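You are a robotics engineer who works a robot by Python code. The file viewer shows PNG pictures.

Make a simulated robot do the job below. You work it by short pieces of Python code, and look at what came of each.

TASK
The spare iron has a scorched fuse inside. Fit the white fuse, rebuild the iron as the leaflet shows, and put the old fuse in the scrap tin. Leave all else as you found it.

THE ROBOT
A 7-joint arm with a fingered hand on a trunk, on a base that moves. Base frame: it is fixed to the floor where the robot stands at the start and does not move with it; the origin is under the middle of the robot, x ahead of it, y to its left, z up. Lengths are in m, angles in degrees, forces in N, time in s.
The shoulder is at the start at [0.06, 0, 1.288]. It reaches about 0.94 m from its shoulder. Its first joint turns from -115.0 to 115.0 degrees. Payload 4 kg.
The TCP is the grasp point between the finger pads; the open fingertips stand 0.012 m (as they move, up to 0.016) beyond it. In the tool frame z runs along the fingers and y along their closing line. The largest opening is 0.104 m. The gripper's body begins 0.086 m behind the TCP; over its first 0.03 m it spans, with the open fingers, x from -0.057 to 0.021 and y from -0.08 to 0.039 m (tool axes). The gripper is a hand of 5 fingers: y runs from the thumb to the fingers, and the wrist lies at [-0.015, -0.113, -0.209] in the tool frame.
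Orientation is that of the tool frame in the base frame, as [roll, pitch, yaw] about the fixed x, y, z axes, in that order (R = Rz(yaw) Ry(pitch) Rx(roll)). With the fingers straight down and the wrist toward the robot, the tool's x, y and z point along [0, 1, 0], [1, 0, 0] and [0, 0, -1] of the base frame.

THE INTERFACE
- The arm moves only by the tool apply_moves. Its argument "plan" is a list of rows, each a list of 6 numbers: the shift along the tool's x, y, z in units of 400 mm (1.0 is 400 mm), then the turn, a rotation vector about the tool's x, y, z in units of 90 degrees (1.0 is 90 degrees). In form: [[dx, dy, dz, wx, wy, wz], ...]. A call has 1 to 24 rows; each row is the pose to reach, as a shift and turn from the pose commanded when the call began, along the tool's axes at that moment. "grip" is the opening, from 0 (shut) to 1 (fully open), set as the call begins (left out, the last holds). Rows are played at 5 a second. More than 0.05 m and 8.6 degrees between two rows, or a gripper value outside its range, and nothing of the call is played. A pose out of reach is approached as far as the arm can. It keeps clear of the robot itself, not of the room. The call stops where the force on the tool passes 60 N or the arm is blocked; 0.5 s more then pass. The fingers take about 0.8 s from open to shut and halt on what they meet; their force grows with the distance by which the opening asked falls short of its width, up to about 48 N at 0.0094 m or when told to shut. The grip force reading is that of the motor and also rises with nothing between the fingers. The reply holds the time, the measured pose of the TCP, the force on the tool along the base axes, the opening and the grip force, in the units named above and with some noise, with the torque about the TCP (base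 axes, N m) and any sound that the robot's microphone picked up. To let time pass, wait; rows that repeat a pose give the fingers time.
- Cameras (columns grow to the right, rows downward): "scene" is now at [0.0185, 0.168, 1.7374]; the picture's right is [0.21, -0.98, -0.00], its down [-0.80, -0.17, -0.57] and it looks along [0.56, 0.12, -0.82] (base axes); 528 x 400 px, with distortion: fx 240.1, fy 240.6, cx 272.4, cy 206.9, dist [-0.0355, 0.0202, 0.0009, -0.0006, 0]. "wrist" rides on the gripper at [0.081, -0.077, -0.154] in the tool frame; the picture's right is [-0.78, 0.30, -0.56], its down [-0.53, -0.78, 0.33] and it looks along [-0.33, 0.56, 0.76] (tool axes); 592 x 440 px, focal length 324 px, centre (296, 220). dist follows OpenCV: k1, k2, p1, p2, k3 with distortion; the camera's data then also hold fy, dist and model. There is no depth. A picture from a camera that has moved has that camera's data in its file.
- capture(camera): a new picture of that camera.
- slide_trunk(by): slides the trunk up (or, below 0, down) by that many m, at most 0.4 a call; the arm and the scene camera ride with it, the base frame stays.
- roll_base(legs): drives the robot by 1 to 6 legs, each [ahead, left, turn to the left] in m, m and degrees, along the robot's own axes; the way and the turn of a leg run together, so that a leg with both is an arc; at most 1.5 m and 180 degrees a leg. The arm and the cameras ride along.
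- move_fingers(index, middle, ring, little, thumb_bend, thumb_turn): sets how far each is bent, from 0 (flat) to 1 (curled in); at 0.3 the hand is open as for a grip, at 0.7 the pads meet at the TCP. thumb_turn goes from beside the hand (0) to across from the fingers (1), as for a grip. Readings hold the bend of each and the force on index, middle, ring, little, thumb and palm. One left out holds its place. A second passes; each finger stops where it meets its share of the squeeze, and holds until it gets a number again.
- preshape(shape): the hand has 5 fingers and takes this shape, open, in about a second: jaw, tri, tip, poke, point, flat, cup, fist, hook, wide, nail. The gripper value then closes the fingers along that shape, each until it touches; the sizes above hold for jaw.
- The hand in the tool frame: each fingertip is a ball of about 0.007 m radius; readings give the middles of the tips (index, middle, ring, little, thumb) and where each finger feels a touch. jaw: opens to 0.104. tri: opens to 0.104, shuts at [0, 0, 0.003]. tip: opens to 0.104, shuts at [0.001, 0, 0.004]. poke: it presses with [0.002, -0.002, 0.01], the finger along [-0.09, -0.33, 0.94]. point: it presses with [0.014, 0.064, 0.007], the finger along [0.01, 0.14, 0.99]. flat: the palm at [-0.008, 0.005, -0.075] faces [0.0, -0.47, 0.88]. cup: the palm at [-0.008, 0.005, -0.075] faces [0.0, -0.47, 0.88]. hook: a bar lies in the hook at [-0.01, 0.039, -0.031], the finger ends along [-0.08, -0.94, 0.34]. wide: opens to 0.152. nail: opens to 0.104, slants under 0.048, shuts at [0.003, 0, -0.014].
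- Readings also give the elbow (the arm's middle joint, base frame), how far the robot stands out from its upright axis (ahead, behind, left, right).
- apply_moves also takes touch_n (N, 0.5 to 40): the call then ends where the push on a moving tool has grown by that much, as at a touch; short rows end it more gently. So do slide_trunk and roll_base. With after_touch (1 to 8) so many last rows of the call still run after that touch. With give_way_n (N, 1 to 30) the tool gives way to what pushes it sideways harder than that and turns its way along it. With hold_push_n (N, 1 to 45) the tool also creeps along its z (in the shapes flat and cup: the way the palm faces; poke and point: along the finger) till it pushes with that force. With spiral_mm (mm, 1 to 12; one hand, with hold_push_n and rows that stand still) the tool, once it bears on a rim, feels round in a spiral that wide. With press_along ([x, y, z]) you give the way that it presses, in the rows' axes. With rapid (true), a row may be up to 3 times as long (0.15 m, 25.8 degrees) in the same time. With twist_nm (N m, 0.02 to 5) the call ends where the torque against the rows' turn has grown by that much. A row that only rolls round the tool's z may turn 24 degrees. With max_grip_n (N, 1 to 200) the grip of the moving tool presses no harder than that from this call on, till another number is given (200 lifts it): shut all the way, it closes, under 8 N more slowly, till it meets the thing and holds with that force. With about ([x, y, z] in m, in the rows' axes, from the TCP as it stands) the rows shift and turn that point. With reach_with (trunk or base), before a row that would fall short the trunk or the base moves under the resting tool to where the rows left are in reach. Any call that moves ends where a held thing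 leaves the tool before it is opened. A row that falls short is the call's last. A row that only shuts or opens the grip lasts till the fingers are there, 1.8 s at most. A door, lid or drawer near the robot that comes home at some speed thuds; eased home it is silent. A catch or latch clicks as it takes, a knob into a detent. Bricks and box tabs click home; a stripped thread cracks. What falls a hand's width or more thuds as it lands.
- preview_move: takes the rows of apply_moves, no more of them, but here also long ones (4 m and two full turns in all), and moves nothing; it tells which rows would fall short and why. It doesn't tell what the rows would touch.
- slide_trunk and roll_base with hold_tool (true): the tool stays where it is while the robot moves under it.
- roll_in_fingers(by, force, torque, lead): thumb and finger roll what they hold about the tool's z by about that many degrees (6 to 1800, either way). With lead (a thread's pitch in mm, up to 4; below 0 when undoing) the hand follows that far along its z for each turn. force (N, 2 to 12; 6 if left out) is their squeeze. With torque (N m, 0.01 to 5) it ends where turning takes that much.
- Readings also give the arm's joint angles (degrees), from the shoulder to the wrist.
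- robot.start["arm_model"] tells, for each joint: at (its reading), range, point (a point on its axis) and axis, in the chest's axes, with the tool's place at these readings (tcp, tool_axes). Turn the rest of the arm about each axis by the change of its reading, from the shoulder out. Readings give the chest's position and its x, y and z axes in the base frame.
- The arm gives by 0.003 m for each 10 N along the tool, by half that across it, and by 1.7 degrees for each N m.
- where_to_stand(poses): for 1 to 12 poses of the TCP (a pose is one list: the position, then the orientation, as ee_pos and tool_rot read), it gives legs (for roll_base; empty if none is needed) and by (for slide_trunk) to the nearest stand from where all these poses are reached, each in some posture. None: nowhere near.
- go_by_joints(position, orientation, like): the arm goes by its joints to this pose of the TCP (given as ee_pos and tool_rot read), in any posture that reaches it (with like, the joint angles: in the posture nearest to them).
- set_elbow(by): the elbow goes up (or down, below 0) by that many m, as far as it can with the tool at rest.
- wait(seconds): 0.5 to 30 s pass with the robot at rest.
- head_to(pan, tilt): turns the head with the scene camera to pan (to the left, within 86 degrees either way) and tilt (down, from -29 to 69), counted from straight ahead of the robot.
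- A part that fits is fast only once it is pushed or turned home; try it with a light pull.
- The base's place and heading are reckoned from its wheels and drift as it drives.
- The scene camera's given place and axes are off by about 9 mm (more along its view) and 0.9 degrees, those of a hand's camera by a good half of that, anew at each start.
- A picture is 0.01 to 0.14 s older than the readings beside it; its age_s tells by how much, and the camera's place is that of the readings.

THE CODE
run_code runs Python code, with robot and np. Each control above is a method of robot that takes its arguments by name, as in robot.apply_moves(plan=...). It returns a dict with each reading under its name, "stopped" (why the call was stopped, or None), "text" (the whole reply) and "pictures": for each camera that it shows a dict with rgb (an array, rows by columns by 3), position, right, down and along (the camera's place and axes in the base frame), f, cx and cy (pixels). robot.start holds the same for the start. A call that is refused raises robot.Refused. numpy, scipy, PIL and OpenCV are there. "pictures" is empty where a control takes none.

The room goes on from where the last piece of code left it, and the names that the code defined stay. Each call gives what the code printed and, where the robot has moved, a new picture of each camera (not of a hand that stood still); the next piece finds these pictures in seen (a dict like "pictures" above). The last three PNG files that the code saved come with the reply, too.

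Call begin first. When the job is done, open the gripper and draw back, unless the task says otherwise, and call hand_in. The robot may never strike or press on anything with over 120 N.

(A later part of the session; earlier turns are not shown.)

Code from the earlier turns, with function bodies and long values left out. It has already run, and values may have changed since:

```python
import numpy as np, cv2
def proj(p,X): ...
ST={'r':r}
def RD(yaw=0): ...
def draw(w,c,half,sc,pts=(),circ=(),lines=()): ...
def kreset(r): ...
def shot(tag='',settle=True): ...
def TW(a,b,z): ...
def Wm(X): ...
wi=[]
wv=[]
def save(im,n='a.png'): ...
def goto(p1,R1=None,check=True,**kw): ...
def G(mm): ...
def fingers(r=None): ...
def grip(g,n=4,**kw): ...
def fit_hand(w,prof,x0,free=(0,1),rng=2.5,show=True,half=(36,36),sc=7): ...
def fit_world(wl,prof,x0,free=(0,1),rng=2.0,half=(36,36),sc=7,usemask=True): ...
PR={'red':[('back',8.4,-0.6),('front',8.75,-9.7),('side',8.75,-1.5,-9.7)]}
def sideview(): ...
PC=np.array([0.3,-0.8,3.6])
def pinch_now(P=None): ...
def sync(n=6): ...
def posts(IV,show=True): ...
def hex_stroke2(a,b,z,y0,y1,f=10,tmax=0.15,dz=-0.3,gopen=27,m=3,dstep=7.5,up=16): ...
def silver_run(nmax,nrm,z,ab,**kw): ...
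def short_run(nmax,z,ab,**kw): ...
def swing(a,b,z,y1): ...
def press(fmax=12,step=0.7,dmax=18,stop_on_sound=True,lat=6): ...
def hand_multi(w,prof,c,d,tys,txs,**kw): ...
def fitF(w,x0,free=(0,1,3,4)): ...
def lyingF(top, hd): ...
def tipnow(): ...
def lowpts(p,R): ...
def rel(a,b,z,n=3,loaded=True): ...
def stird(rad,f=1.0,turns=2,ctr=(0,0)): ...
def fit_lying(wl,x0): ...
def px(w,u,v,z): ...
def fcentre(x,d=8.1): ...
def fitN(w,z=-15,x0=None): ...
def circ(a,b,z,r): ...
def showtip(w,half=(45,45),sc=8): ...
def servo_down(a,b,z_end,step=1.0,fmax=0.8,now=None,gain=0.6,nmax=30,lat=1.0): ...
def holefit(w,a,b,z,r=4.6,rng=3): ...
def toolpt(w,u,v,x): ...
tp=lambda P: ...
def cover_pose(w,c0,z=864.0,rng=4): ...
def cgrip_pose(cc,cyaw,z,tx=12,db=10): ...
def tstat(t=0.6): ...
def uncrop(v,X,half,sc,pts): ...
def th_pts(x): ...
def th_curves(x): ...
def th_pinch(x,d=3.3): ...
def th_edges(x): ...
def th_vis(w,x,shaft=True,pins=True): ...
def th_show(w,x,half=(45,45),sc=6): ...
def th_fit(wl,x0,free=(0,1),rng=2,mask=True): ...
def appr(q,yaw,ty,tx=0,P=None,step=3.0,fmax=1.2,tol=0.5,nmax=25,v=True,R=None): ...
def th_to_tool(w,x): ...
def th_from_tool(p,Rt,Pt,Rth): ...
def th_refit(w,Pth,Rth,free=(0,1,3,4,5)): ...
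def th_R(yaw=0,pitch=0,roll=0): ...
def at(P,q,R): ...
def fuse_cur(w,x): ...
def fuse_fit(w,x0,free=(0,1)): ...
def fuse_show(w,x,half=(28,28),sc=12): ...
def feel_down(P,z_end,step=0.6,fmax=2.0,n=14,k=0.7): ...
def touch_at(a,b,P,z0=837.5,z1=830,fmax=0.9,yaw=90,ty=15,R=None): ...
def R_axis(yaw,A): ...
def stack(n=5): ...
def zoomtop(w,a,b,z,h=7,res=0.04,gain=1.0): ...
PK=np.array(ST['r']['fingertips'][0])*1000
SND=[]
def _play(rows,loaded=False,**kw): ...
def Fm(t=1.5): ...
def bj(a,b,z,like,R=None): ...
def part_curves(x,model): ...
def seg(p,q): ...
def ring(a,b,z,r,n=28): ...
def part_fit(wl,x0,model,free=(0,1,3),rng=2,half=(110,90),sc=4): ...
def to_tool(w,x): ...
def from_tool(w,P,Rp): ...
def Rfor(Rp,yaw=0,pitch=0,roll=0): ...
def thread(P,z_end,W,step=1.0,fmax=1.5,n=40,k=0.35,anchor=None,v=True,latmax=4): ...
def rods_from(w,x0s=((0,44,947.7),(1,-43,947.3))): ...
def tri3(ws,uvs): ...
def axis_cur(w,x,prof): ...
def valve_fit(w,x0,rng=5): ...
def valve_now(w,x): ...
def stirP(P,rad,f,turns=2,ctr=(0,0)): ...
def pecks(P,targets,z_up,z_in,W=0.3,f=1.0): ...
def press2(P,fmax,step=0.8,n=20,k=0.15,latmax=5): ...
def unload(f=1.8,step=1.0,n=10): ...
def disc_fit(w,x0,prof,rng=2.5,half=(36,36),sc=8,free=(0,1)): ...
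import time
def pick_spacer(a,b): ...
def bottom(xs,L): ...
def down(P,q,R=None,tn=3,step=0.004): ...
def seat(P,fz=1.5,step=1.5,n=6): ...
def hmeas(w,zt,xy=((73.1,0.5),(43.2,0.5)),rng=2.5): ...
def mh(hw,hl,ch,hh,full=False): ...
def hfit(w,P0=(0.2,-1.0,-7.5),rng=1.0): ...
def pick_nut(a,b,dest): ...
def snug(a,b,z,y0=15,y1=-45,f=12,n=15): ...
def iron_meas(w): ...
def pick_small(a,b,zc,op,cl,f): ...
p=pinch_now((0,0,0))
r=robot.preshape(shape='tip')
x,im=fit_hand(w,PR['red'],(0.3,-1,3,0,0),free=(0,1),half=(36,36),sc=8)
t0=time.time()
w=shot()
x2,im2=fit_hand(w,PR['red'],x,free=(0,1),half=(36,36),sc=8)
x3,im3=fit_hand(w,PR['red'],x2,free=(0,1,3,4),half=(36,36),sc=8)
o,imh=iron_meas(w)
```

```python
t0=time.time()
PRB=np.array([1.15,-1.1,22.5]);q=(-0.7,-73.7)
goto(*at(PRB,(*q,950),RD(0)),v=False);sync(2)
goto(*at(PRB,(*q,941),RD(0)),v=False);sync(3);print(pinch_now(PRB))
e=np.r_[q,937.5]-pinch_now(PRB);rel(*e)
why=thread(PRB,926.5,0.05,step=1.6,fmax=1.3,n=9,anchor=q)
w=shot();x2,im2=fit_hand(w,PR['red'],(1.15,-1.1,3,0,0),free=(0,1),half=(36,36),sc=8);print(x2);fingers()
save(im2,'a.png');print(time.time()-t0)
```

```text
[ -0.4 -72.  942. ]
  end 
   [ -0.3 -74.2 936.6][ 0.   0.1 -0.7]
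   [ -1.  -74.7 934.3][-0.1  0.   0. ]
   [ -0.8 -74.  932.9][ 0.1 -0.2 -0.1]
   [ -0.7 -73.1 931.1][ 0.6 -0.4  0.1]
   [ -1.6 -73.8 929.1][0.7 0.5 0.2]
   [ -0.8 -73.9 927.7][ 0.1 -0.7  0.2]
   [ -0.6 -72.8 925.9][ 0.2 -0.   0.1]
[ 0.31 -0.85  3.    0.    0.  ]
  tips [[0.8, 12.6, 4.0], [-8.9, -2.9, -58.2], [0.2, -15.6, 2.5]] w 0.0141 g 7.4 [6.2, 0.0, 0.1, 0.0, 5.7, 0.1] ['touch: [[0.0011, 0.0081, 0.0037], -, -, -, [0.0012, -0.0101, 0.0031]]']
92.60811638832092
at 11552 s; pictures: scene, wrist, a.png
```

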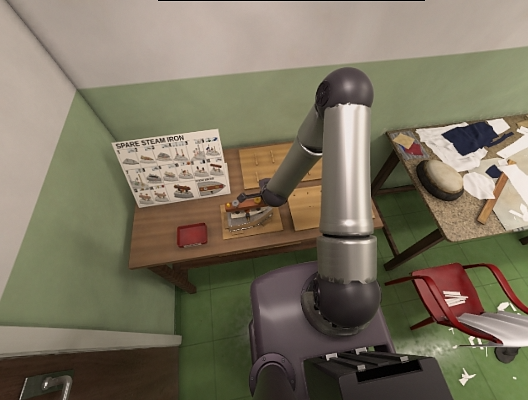

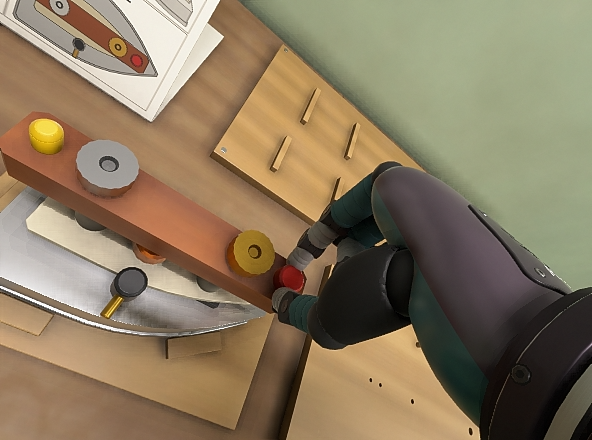

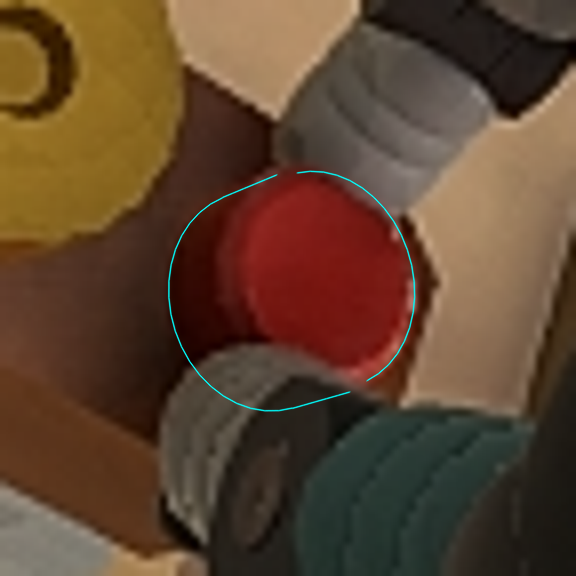

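```python
t0=time.time()
grip(G(28),n=4);p=pinch_now((0,0,0));goto(TW(p[0],p[1],985),None,v=False)
r=robot.preshape(shape='poke');kreset(r);sync(2)
q=(-0.7,-73.7)
goto(*at(PK,(*q,970),RD(0)),v=False);sync(2)
goto(*at(PK,(*q,962),RD(0)),v=False);sync(2)
down(PK,(*q,956),tn=2)
res=press2(PK,15,step=1.2,n=10);print(res,SND[-3:],time.time()-t0)
```

```text
down [  0.3 -73.7 956.9] [ 0.  -0.1 -0. ] None 19s
   [ -0.8 -74.4 954. ] [-0.6 -0.1 -0.1] [0.1, 0.1, 0.1, 0.1, 0.1, 0.0]
   [ -0.7 -74.3 954.2] [-0.  -0.1  0.2] [0.1, 0.0, 0.1, 0.0, 0.1, 0.1]
   [ -0.4 -75.5 953.4] [ 0.3  0.3 -0.3] [0.0, 0.0, 0.0, 0.0, 0.0, 0.0]
   [ -0.2 -74.7 951.4] [-0.  -0.2 -0.1] [0.1, 0.0, 0.0, 0.0, 0.0, 0.0]
   [ -1.  -73.9 949.4] [-0.2 -0.2 -0.1] [0.0, 0.1, 0.1, 0.1, 0.1, 0.0]
   [ -1.  -74.5 948.4] [ 0.2  0.4 -0.1] [0.0, 0.0, 0.0, 0.0, 0.0, 0.0]
   [ -0.6 -74.4 948.4] [ 0.  -0.1  0.1] [0.0, 0.1, 0.0, 0.0, 0.0, 0.0]
   [ -0.8 -75.2 947. ] [0.1 0.4 0.2] [0.0, 0.0, 0.0, 0.0, 0.1, 0.1]
  >> 11586.7 heard: snap
   [ -4.  -73.8 947. ] [-6.3 -0.6  3.8] [6.4, 0.0, 0.0, 0.1, 0.1, 0.1]
sound [(10657.0, 'heard: snap'), (11464.2, 'heard: snap'), (11586.7, 'heard: snap')] 61.877397298812866
at 11588 s; pictures: scene, wrist
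```

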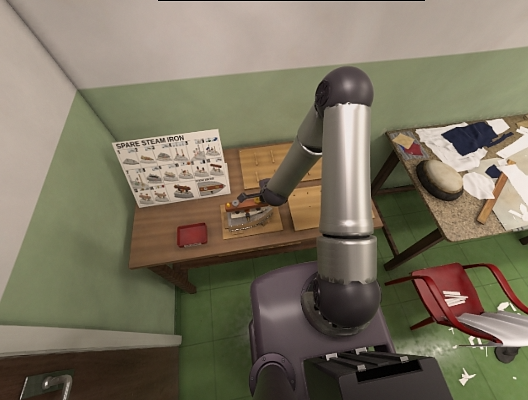

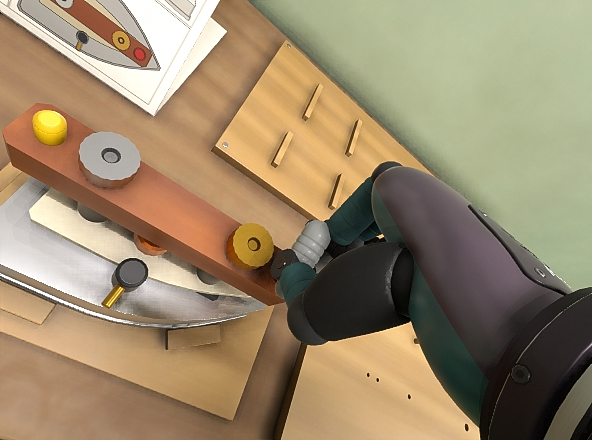

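```python
t0=time.time()
print(ST['r']['fingertips'],ST['r']['bend'],ST['r']['shape'],ST['r']['grip_width']);fingers()
rel(0,0,4);print(Fm(0.5));rel(0,0,8);p=pinch_now((0,0,0));goto(TW(p[0],p[1],985),None,v=False);print(ST['r']['fingertips'],ST['r']['bend'])
goto(TW(8,-105,985),RD(0),v=False);sync(3);w=shot()
o,imh=iron_meas(w)
x,im=fit_world(w,PR['red'],(-0.7,-73.7,945),rng=2,half=(40,40),sc=8,usemask=False);print(x);save(im,'a.png');print(SND[-3:],time.time()-t0)
```

```text
[[0.0042, -0.0095, -0.001], [-0.0093, -0.004, -0.0467], [-0.0253, -0.007, -0.0558], [-0.0368, -0.0075, -0.062], [0.0163, 0.0081, -0.0384]] [0.74, 0.93, 0.95, 0.96, 1.0, 0.86] poke 0.0
  tips [[4.2, -9.5, -1.0], [-9.3, -4.0, -46.7], [16.3, 8.1, -38.4]] w 0.0 g 0.0 [6.4, 0.0, 0.0, 0.1, 0.1, 0.1] ['touch: [[0.0037, -0.0053, 0.0031], -, -, -, -]']
[-13.49   1.04   5.13]
  [track reset] [ 2.2993 -0.9283 -2.0126]
[[0.0025, 0.0005, 0.0031], [-0.0093, -0.004, -0.0467], [-0.0253, -0.007, -0.0558], [-0.0368, -0.0075, -0.062], [0.0059, -0.0029, -0.0405]] [0.71, 0.93, 0.95, 0.96, 1.0, 1.0]
[ -1.61  42.34 949.  ]
[ -1.18 -44.53 949.  ]
[ -2.28 -71.01 935.3 ]
[ -0.37 -75.46 945.  ]
[(10657.0, 'heard: snap'), (11464.2, 'heard: snap'), (11586.7, 'heard: snap')] 33.48645758628845
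at 11594 s; pictures: scene, wrist, a.png
```

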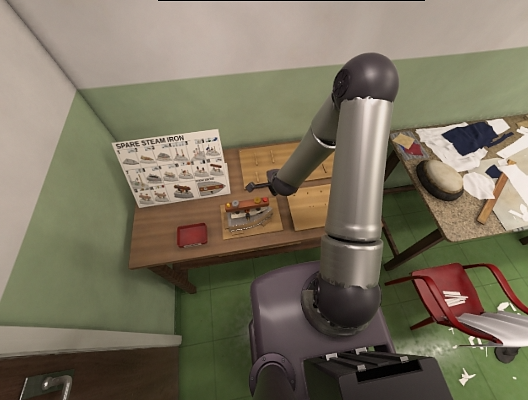

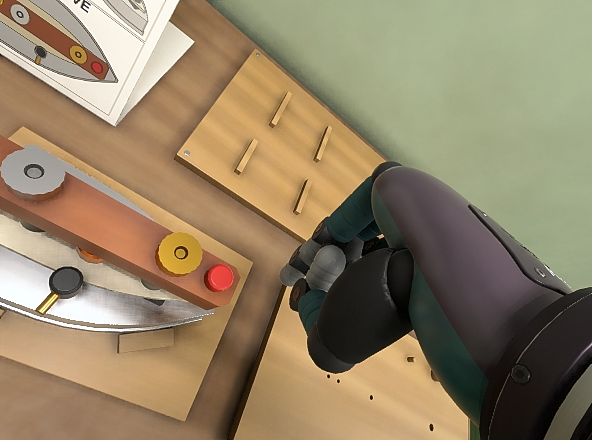

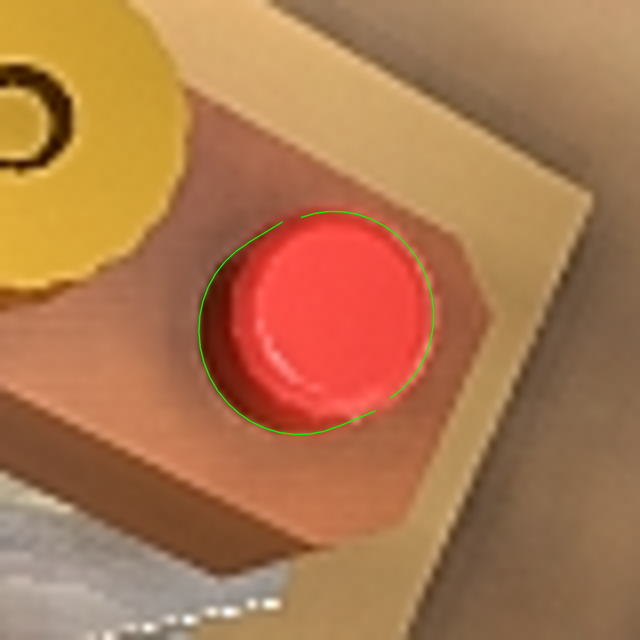

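```python
t0=time.time()
q=(-0.9,-74.9)
goto(*at(PK,(*q,972),RD(0)),v=False);sync(2)
goto(*at(PK,(*q,961),RD(0)),v=False);sync(2);print(ST['r']['fingertips'][0])
if abs(ST['r']['fingertips'][0][1])<0.003:
    down(PK,(*q,955.5),tn=2)
    res=press2(PK,6.5,step=1.0,n=6,latmax=3);print(res,SND[-2:],ST['r']['fingertips'][0])
    rel(0,0,6)
p=pinch_now((0,0,0));goto(TW(p[0],p[1],995),None,v=False)
print(time.time()-t0)
```

```text
[0.0025, 0.0005, 0.0031]
  down [ -1.1 -74.5 956.3] [-0.  -0.4 -0.4] None 10s
   [ -1.1 -74.4 954.8] [0.1 0.2 0.1] [0.0, 0.0, 0.0, 0.0, 0.0, 0.1]
   [ -0.7 -74.6 954.4] [0.2 0.2 2.7] [2.4, 0.1, 0.0, 0.0, 0.1, 0.0]
   [ -0.2 -73.7 954.9] [0.8 0.2 4.4] [4.3, 0.1, 0.1, 0.0, 0.1, 0.0]
   [ -0.4 -74.  953.5] [0.  0.1 6.3] [7.0, 0.0, 0.0, 0.0, 0.0, 0.0]
   [ -1.9 -73.1 954.5] [-2.6  0.4 11.2] [11.5, 0.0, 0.0, 0.0, 0.1, 0.0]
force [(11464.2, 'heard: snap'), (11586.7, 'heard: snap')] [0.0025, 0.0017, 0.0028]
  [track reset] [ 0.4906 -0.2439 -5.1092]
48.74216055870056
at 11617 s; pictures: scene, wrist
```

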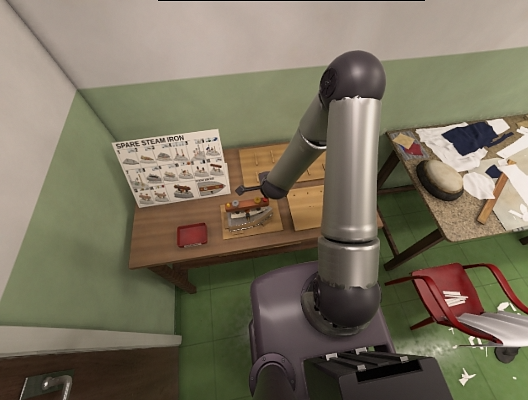

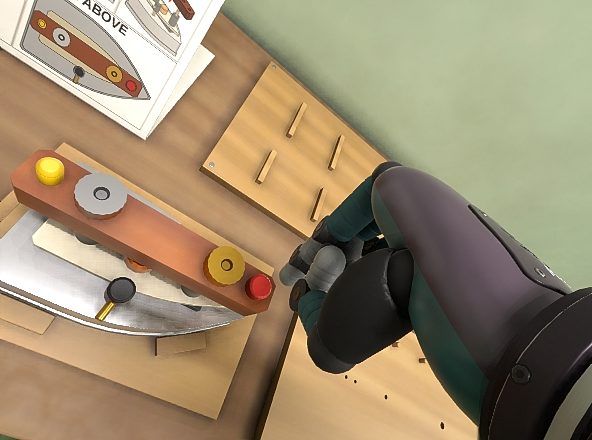

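```python
t0=time.time()
r=robot.preshape(shape='tip');kreset(r);grip(G(30),n=4,max_grip_n=7);print(ST['r']['fingertips'],PR['fuseS'])
goto(TW(-30,-300,995),RD(0),v=False)
goto(TW(-50,-552,885),RD(0),v=False);sync(3);w=shot()
x,im=fit_world(w,PR['fuseS'],(-64.3,-529.5,828.2),rng=3,half=(25,25),sc=9);print(x)
w2=pick_small(x[0],x[1],823.4,22,5,7)
x2,im2=fit_world(w2,PR['fuseS'],x,rng=2,half=(25,25),sc=9);print(x2,to_tool(w2,np.r_[x2,0,0,0])[0]);fingers();print(Fm(0.5));save(np.hstack([im,im2]),'a.png');print(time.time()-t0)
```

```text
[[0.0001, 0.0219, 0.0038], [-0.0093, -0.004, -0.0467], [-0.0248, -0.0076, -0.0556], [-0.0359, -0.0083, -0.0618], [-0.0003, -0.0228, 0.003]] [('full', 5.6, -0.4), ('side', 5.9, -4, -14), ('front', 5.9, -15.3)]
[ -62.35 -528.74  828.2 ]
  down [ -61.3 -528.3  824.2] [-0.   0.   0.1] None 31s
[ -62.8 -529.1  822.7]
[ -62.9 -528.8  822.9]
[ -63.26 -529.56  828.2 ] [-0.4465 -1.1    -1.705 ]
  tips [[-0.2, 17.7, 3.7], [-9.3, -4.0, -46.7], [-1.0, -19.9, 2.5]] w 0.0208 g 0.0 [0.1, 0.1, 0.1, 0.0, 0.1, 0.0] []
[-0.35 -0.14  0.17]
41.05668354034424
at 11640 s; pictures: scene, wrist, a.png
```

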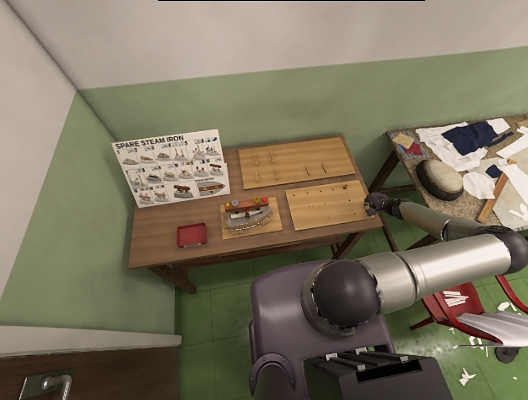

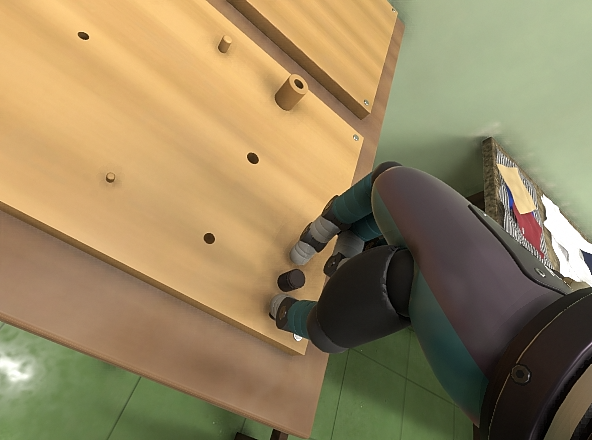

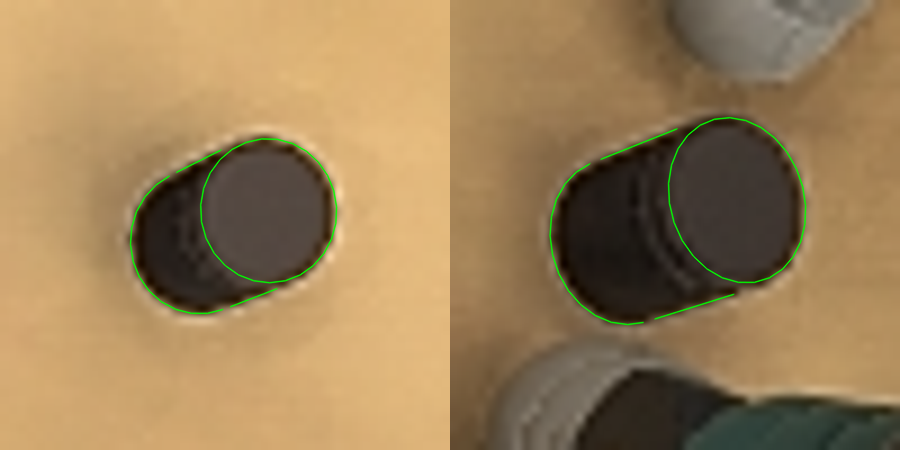

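```python
t0=time.time()
sync(2);print(pinch_now(PC),ST['r']['shape'],ST['r']['grip_width'])
grip(G(3),n=9,max_grip_n=7);print(Fm(0.5));fingers()
for dz in (3,4,5,8): rel(0,0,dz)
print(Fm(0.5));sync(2);w=shot();x,im=fit_hand(w,PR['fuseS'],(0.2,-1,-2,0,0),free=(0,1),half=(36,36),sc=8);print(x);fingers()
save(im,'a.png');print(time.time()-t0)
```

```text
[ -62.9 -528.8  822.9] tip 0.0208
[0.15 0.26 0.18]
  tips [[1.0, 9.8, 3.1], [-8.0, -2.7, -58.5], [0.0, -11.7, 1.9]] w 0.0107 g 6.8 [5.9, 0.0, 0.0, 0.0, 5.8, 0.0] ['touch: [[0.0014, 0.0059, 0.0027], -, -, -, [0.0002, -0.0062, 0.0029]]']
[ 0.14  0.02 -0.24]
[-0.48  0.33 -2.    0.    0.  ]
  tips [[1.0, 9.8, 3.1], [-8.0, -2.7, -58.5], [2.1, -12.2, 2.5]] w 0.0092 g 7.2 [6.0, 0.0, 0.1, 0.0, 5.8, 0.0] ['touch: [[0.0006, 0.0063, 0.0035], -, -, -, [-0.0004, -0.0057, 0.0027]]']
21.285703420639038
at 11649 s; pictures: scene, wrist, a.png
```

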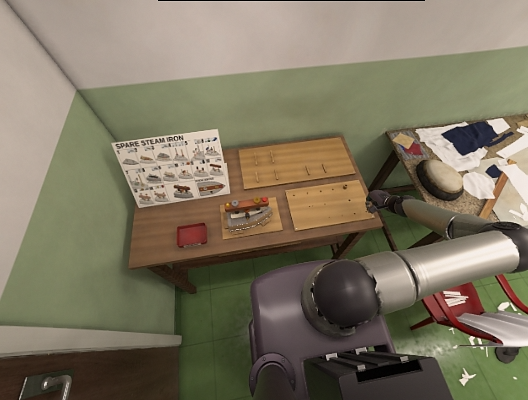

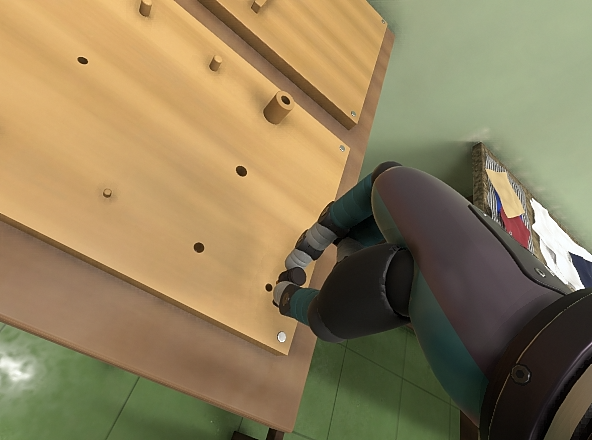

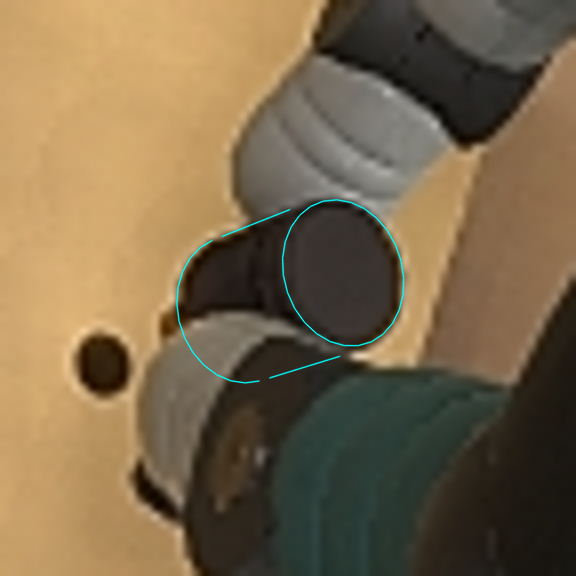

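```python
t0=time.time()
goto(TW(-40,-480,880),RD(0),v=False);fingers()
goto(TW(-20,-250,995),RD(0),v=False)
goto(TW(-20,150,995),RD(0),v=False);fingers()
goto(TW(-44,235,900),RD(0),v=False);sync(2);w=shot();fingers()
cs=part_curves(np.r_[0,0,820,0,0,0],[seg((-88,189,0),(0,189,0)),seg((0,189,0),(0,305,0)),seg((0,305,0),(-88,305,0)),seg((-88,305,0),(-88,189,0)),ring(-44,247,-18,6)])
save(draw(w,np.array([296,220]),(290,215),2,lines=[(proj(w,Q),(0,255,0)) for Q in cs]),'a.png');print(time.time()-t0)
```

```text
tips [[1.0, 9.8, 3.1], [-8.0, -2.7, -58.5], [2.1, -12.2, 2.5]] w 0.0092 g 6.9 [5.9, 0.1, 0.0, 0.0, 5.8, 0.0] ['touch: [[0.0013, 0.0059, 0.0042], -, -, -, [0.0006, -0.0054, 0.003]]']
  tips [[1.0, 9.8, 3.1], [-8.0, -2.7, -58.5], [0.9, -10.7, 3.2]] w 0.0094 g 7.6 [6.0, 0.0, 0.0, 0.0, 5.9, 0.1] ['touch: [[0.0012, 0.006, 0.0033], -, -, -, [0.0002, -0.0065, 0.0031]]']
  tips [[1.0, 9.8, 3.1], [-8.0, -2.7, -58.5], [0.9, -10.7, 3.2]] w 0.0094 g 7.1 [5.9, 0.0, 0.0, 0.1, 5.8, 0.1] ['touch: [[0.0008, 0.0059, 0.003], -, -, -, [-0.0001, -0.0059, 0.0037]]']
16.646281957626343
at 11660 s; pictures: scene, wrist, a.png
```

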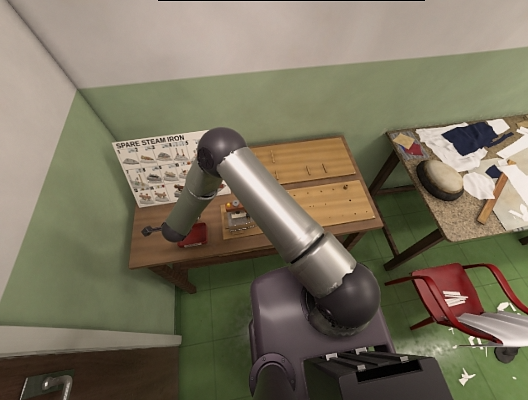

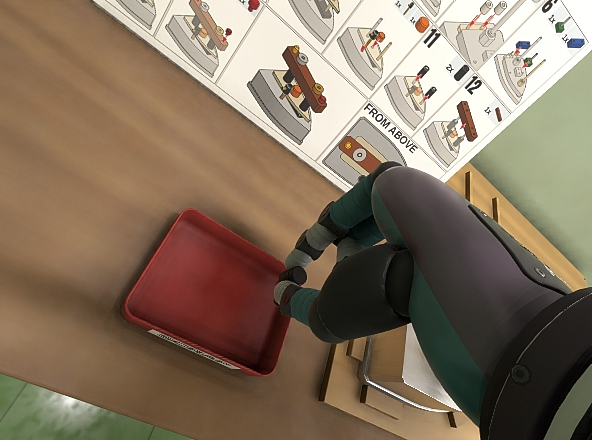

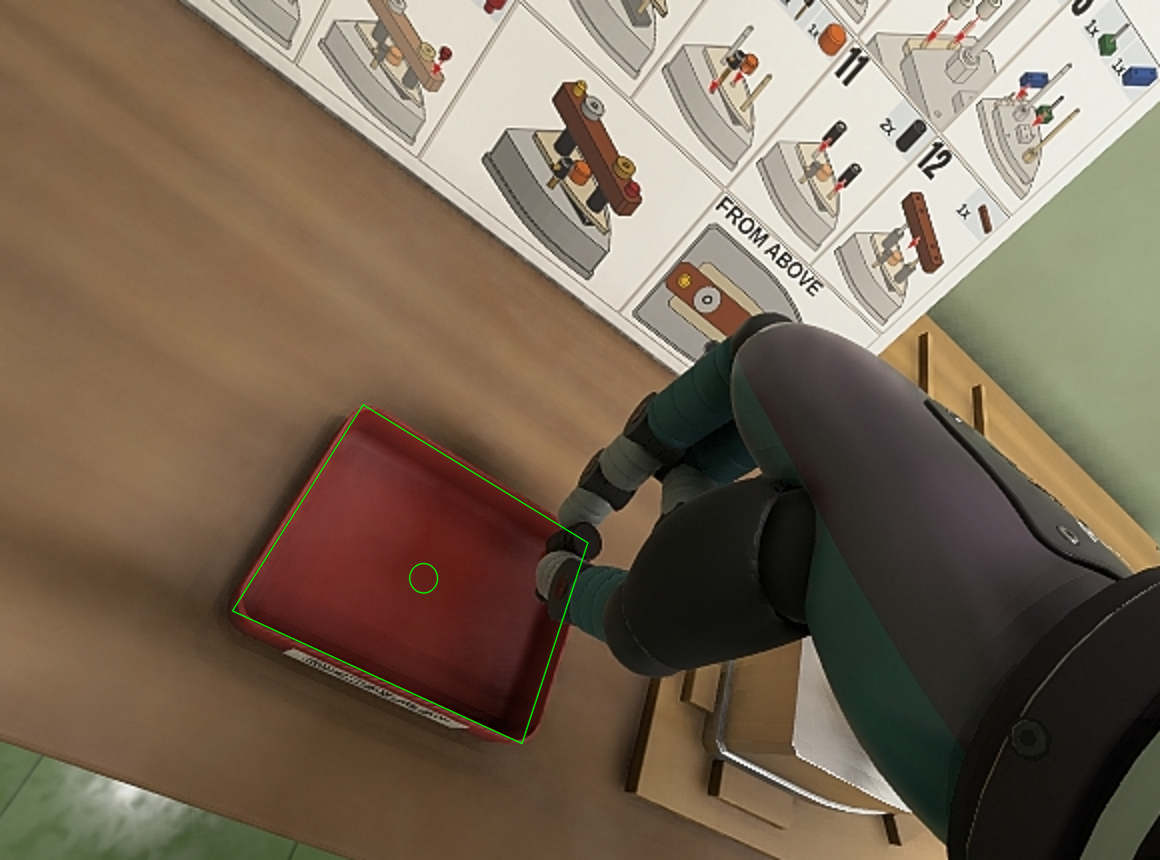

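```python
t0=time.time()
goto(TW(-44,247,860),RD(0),v=False);sync(2)
goto(TW(-44,247,840),RD(0),v=False);sync(2)
F=down((0,0,0),(-44,247,829),tn=2)
if F[2]<0.8: F=seat((0,0,0),fz=0.7,step=1.5,n=6)
fingers();grip(G(30),n=6);print(Fm(1.5))
p=pinch_now((0,0,0));goto(TW(p[0],p[1],870),RD(0),v=False,touch_n=3)
goto(TW(-30,215,910),RD(0),v=False);print(Fm(2.0));w=shot();print(SND[-3:],time.time()-t0)
save(draw(w,proj(w,TW(-44,247,805)),(110,95),4),'a.png')
```

```text
down [-43.3 246.8 829.5] [ 0.1 -0.2 -0.4] None 14s
  seat [-43.3 246.8 828. ] [-0.2  0.2  0. ]
  seat [-43.3 246.8 826.5] [-0.1 -0.4 -0.2]
  seat [-43.3 246.8 825. ] [-0.2 -0.2  0. ]
  seat [-43.3 246.8 823.5] [ 0.1  0.5 -0.1]
  seat [-43.3 246.8 822. ] [-0.  -0.4  2.8]
  tips [[1.0, 9.8, 3.1], [-8.0, -2.7, -58.5], [0.9, -10.7, 3.2]] w 0.0099 g 7.1 [6.3, 0.0, 0.1, 0.0, 6.5, 0.1] ['touch: [[-0.0005, 0.0061, 0.003], -, -, -, [0.0006, -0.0044, 0.0031]]']
[ 0.01 -0.13 -0.09]
[ 0.    0.07 -0.03]
[(10657.0, 'heard: snap'), (11464.2, 'heard: snap'), (11586.7, 'heard: snap')] 34.76250648498535
at 11682 s; pictures: scene, wrist, a.png
```

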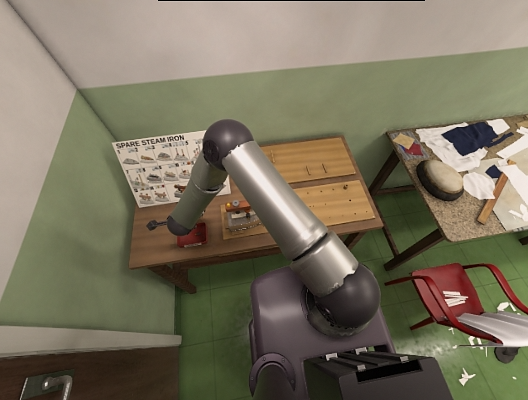

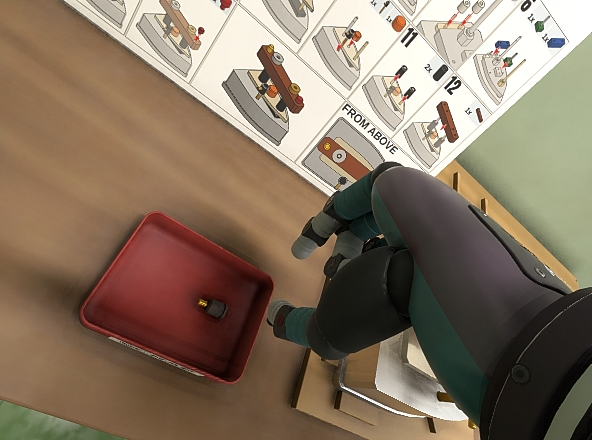

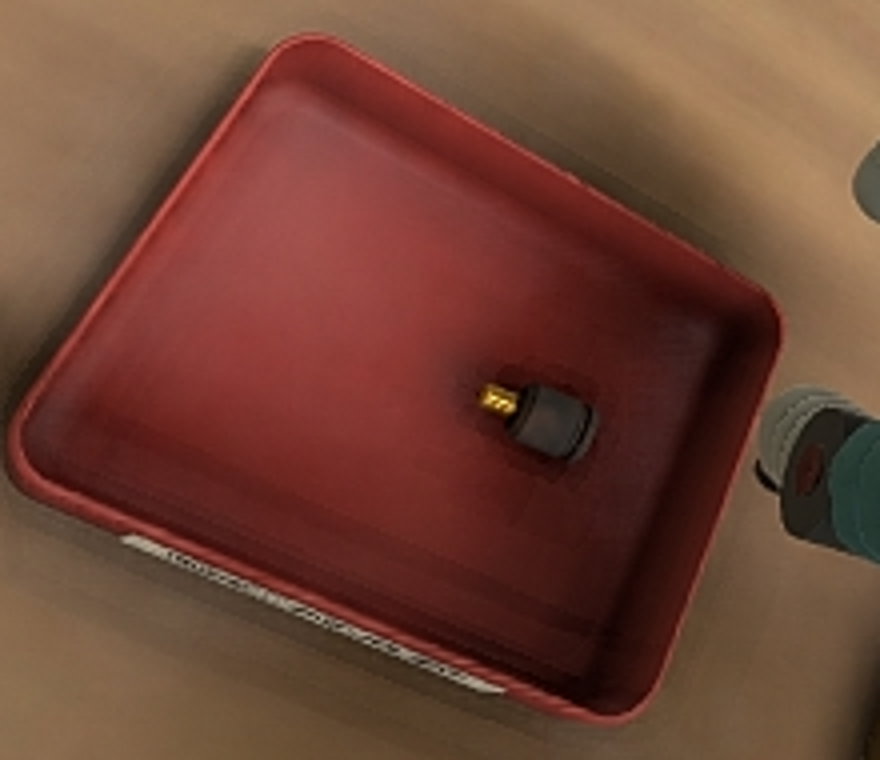

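```python
t0=time.time()
goto(TW(-30,215,1010),RD(0),v=False)
goto(TW(-40,-110,1010),RD(0),v=False)
for k in (0,1): print(Wm(wv[k]['tp']),wv[k].get('r',{}).get('shape'),wv[k].get('r',{}).get('grip_width'),Wm(wi[k][0]))
ws=sideview()
def pair(w0,w1,c,half,sc): return np.hstack([draw(w0,proj(w0,TW(*c)),half,sc),draw(w1,proj(w1,TW(*c)),half,sc)])
save(pair(wv[1],ws,(0,0,890),(190,140),3),'a.png')
goto(*wi[0],v=False);wt=shot();save(pair(wv[0],wt,(0,0,900),(170,130),3),'b.png')
print(SND[-2:],time.time()-t0)
```

```text
[   3.4  -94.3 1022.2] tip 0.0399 [ -17.1 -133.   937.8]
[ -92.3 -101.1  970. ] tip 0.0399 [ -91.7 -101.1  970.3]
[(11464.2, 'heard: snap'), (11586.7, 'heard: snap')] 17.989765882492065
at 11693 s; pictures: scene, wrist
```

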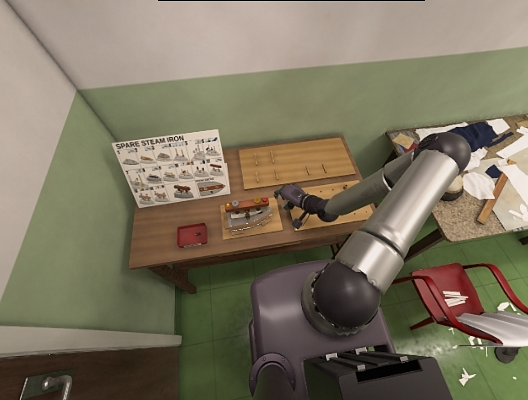

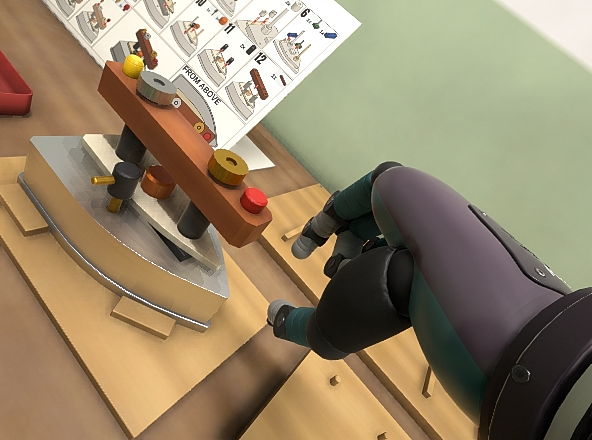

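```python
t0=time.time()
wside=wt
p=pinch_now((0,0,0));goto(TW(p[0],p[1]-10,1015),None,v=False)
goto(wv[0]['tp'],wv[0]['tR'],v=False);wt=shot()
def pairv(w0,w1,c,half,sc): return np.vstack([draw(w0,proj(w0,TW(*c)),half,sc),draw(w1,proj(w1,TW(*c)),half,sc)])
A=pairv(wv[1],ws,(0,0,890),(165,115),3);B=pairv(wv[0],wt,(0,0,900),(165,115),3);print(A.shape,B.shape)
save(A,'a.png'); save(B,'b.png'); print(SND[-2:], time.time()-t0)
```

```text
(1380, 990, 3) (1380, 990, 3)
[(11464.2, 'heard: snap'), (11586.7, 'heard: snap')] 7.617992639541626
at 11698 s; pictures: scene, wrist, a.png, b.png
```

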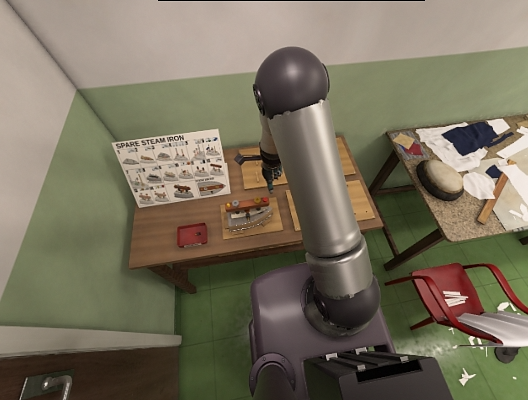

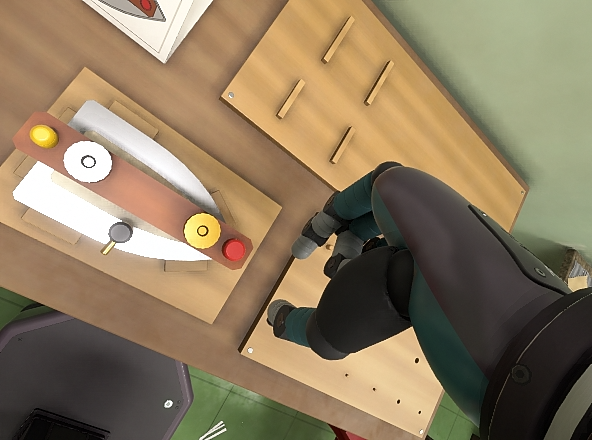

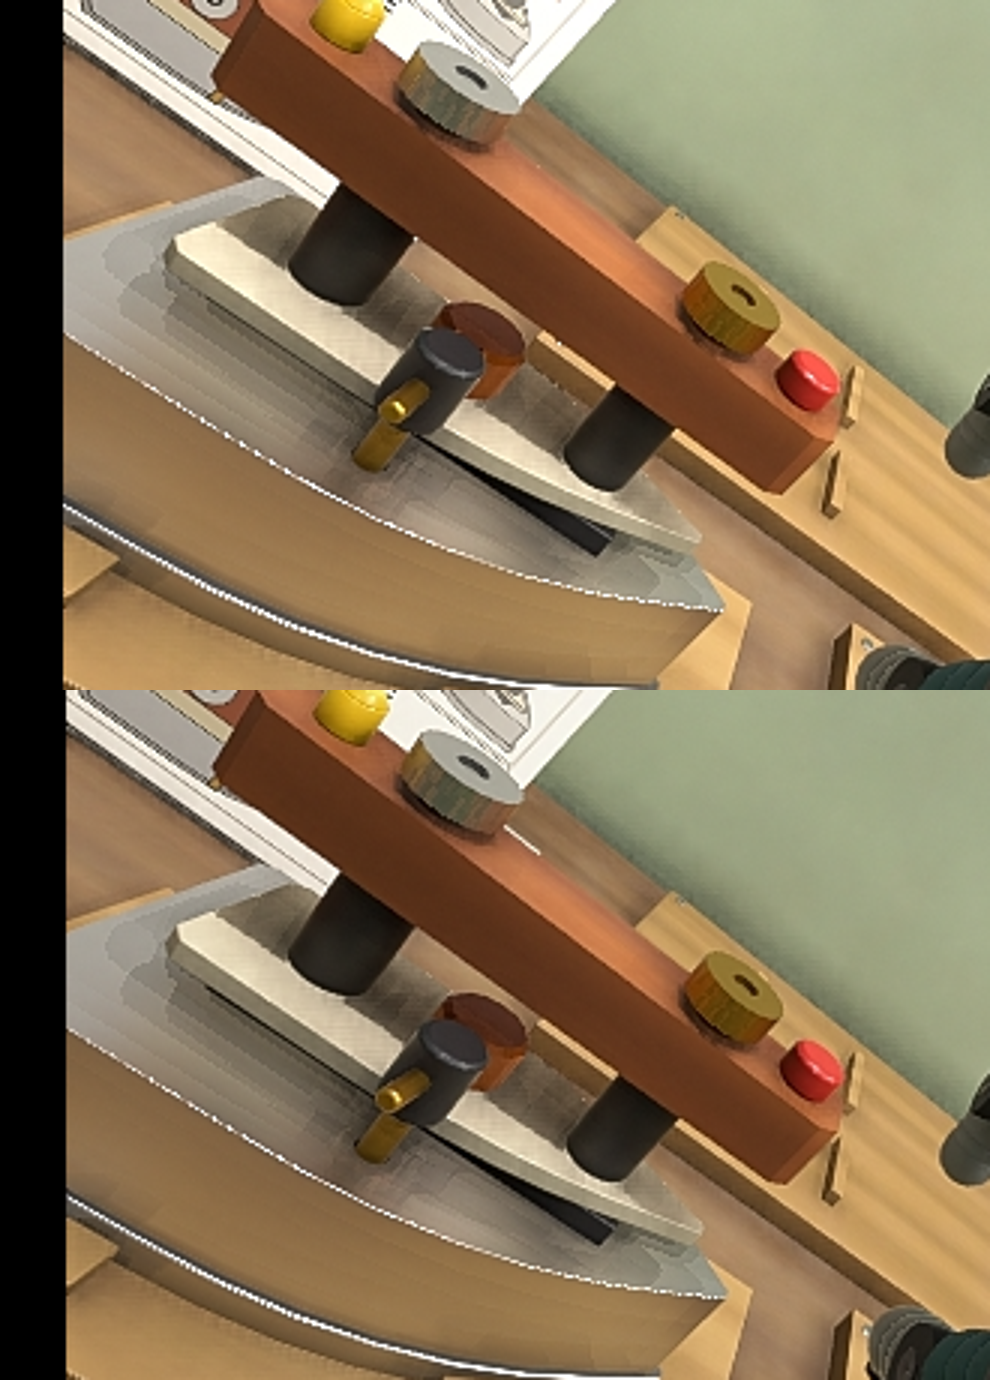

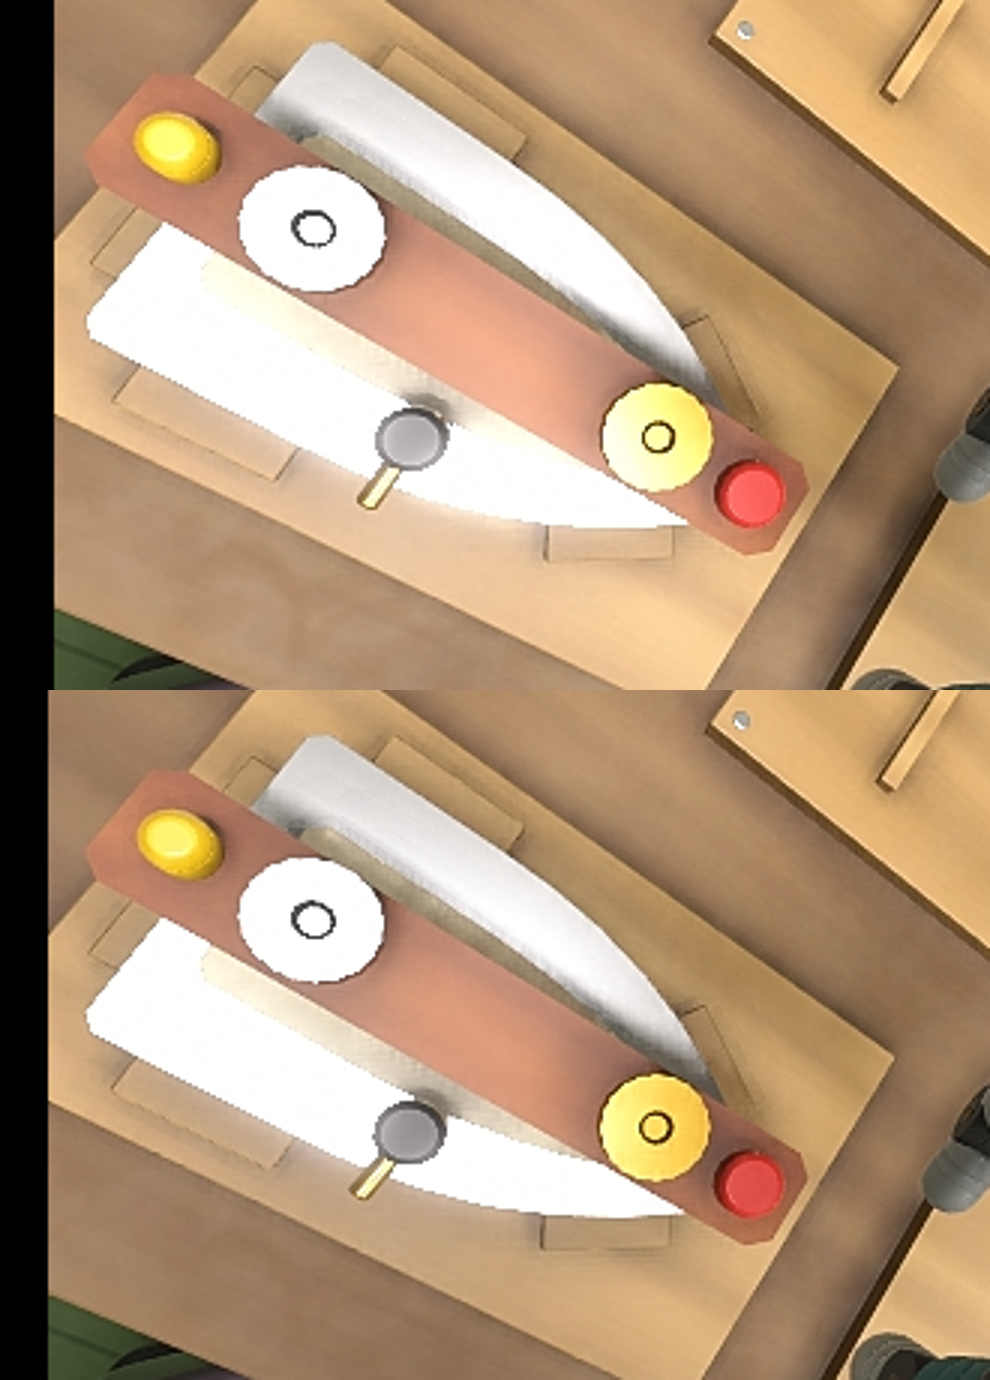

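```python
t0=time.time()
goto(TW(-40,-200,1060),RD(0),v=False)
r=robot.preshape(shape='jaw');kreset(r);grip(1.0,n=4,max_grip_n=200)
goto(TW(-110,-420,1100),RD(0),v=False);print(Fm(3.0),ST['r']['grip_width'],ST['r']['stops so far'],SND[-2:])
s=robot.capture(camera='scene')['pictures']['scene']['rgb']
from PIL import Image
Image.fromarray(s[110:290,95:405]).resize((1240,720),Image.LANCZOS).save('a.png')
Image.fromarray(robot.start['pictures']['scene']['rgb']).resize((1056,800),Image.LANCZOS).save('b.png'); print(time.time()-t0)
```

```text
[-0.1  -0.05 -0.1 ] 0.0975 1, the hardest at 65 N [(11464.2, 'heard: snap'), (11586.7, 'heard: snap')]
12.532090187072754
at 11709 s; pictures: scene, wrist, a.png, b.png
```

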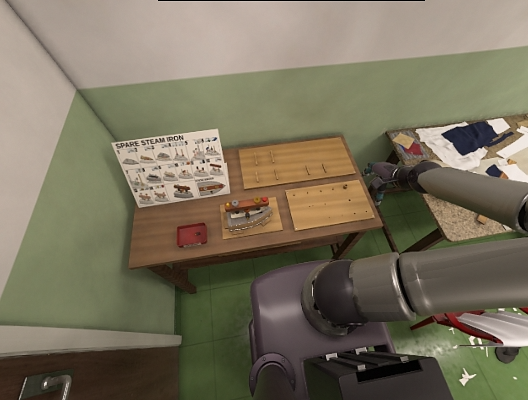

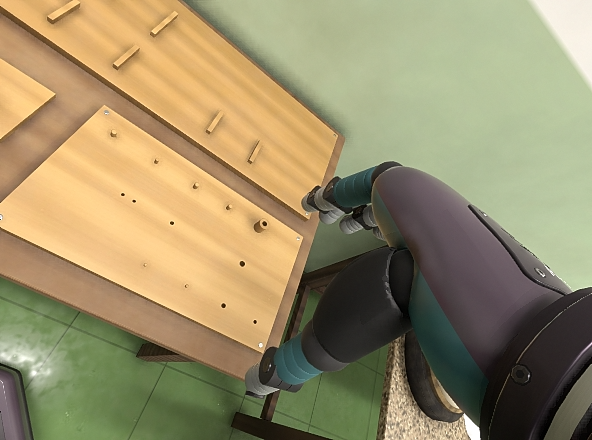

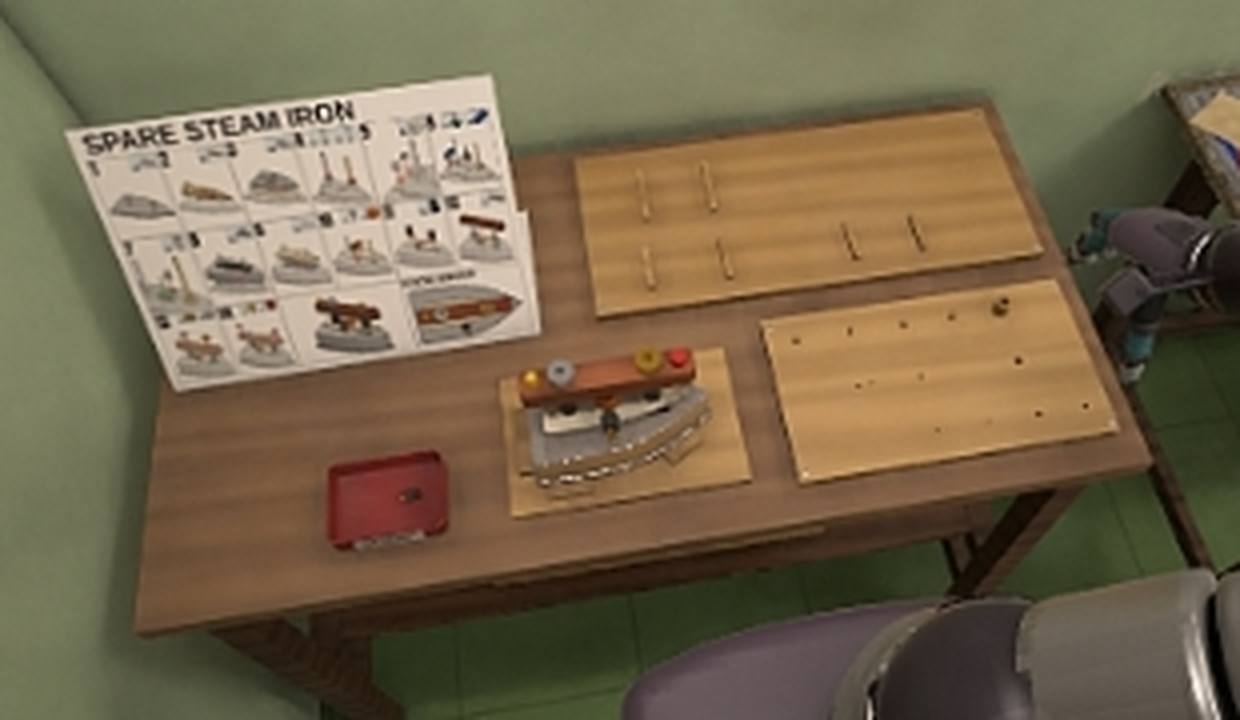

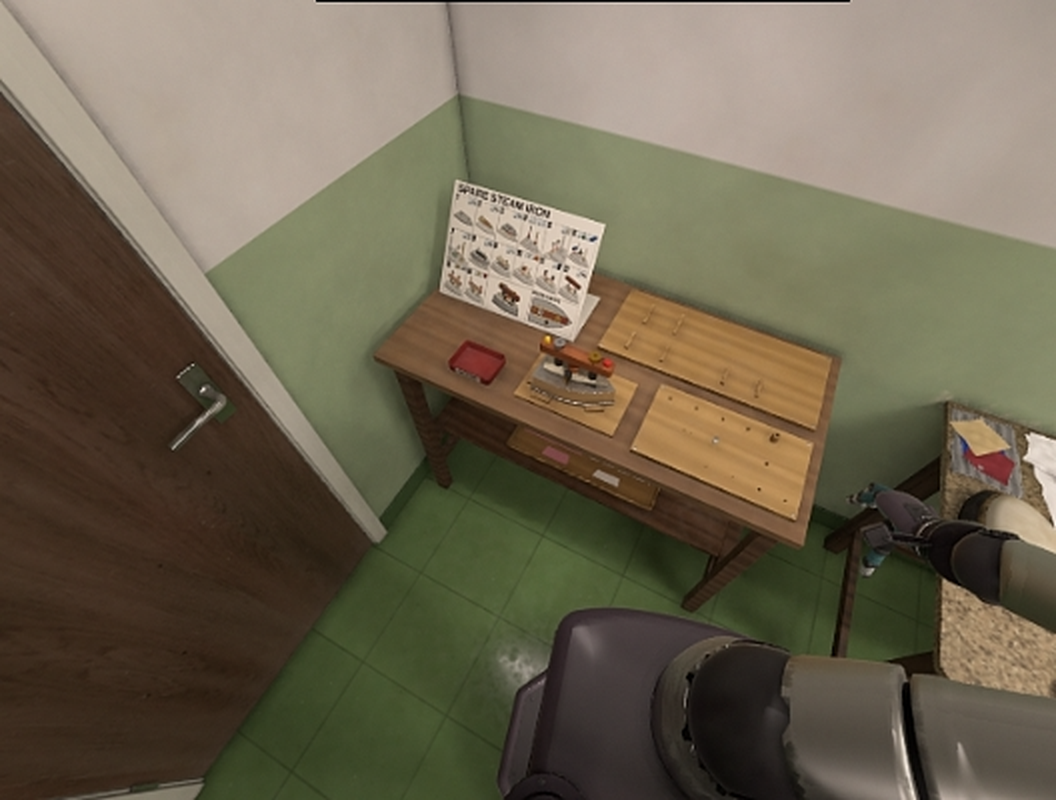

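Request:
hand_in()

```text
Handed in.
```

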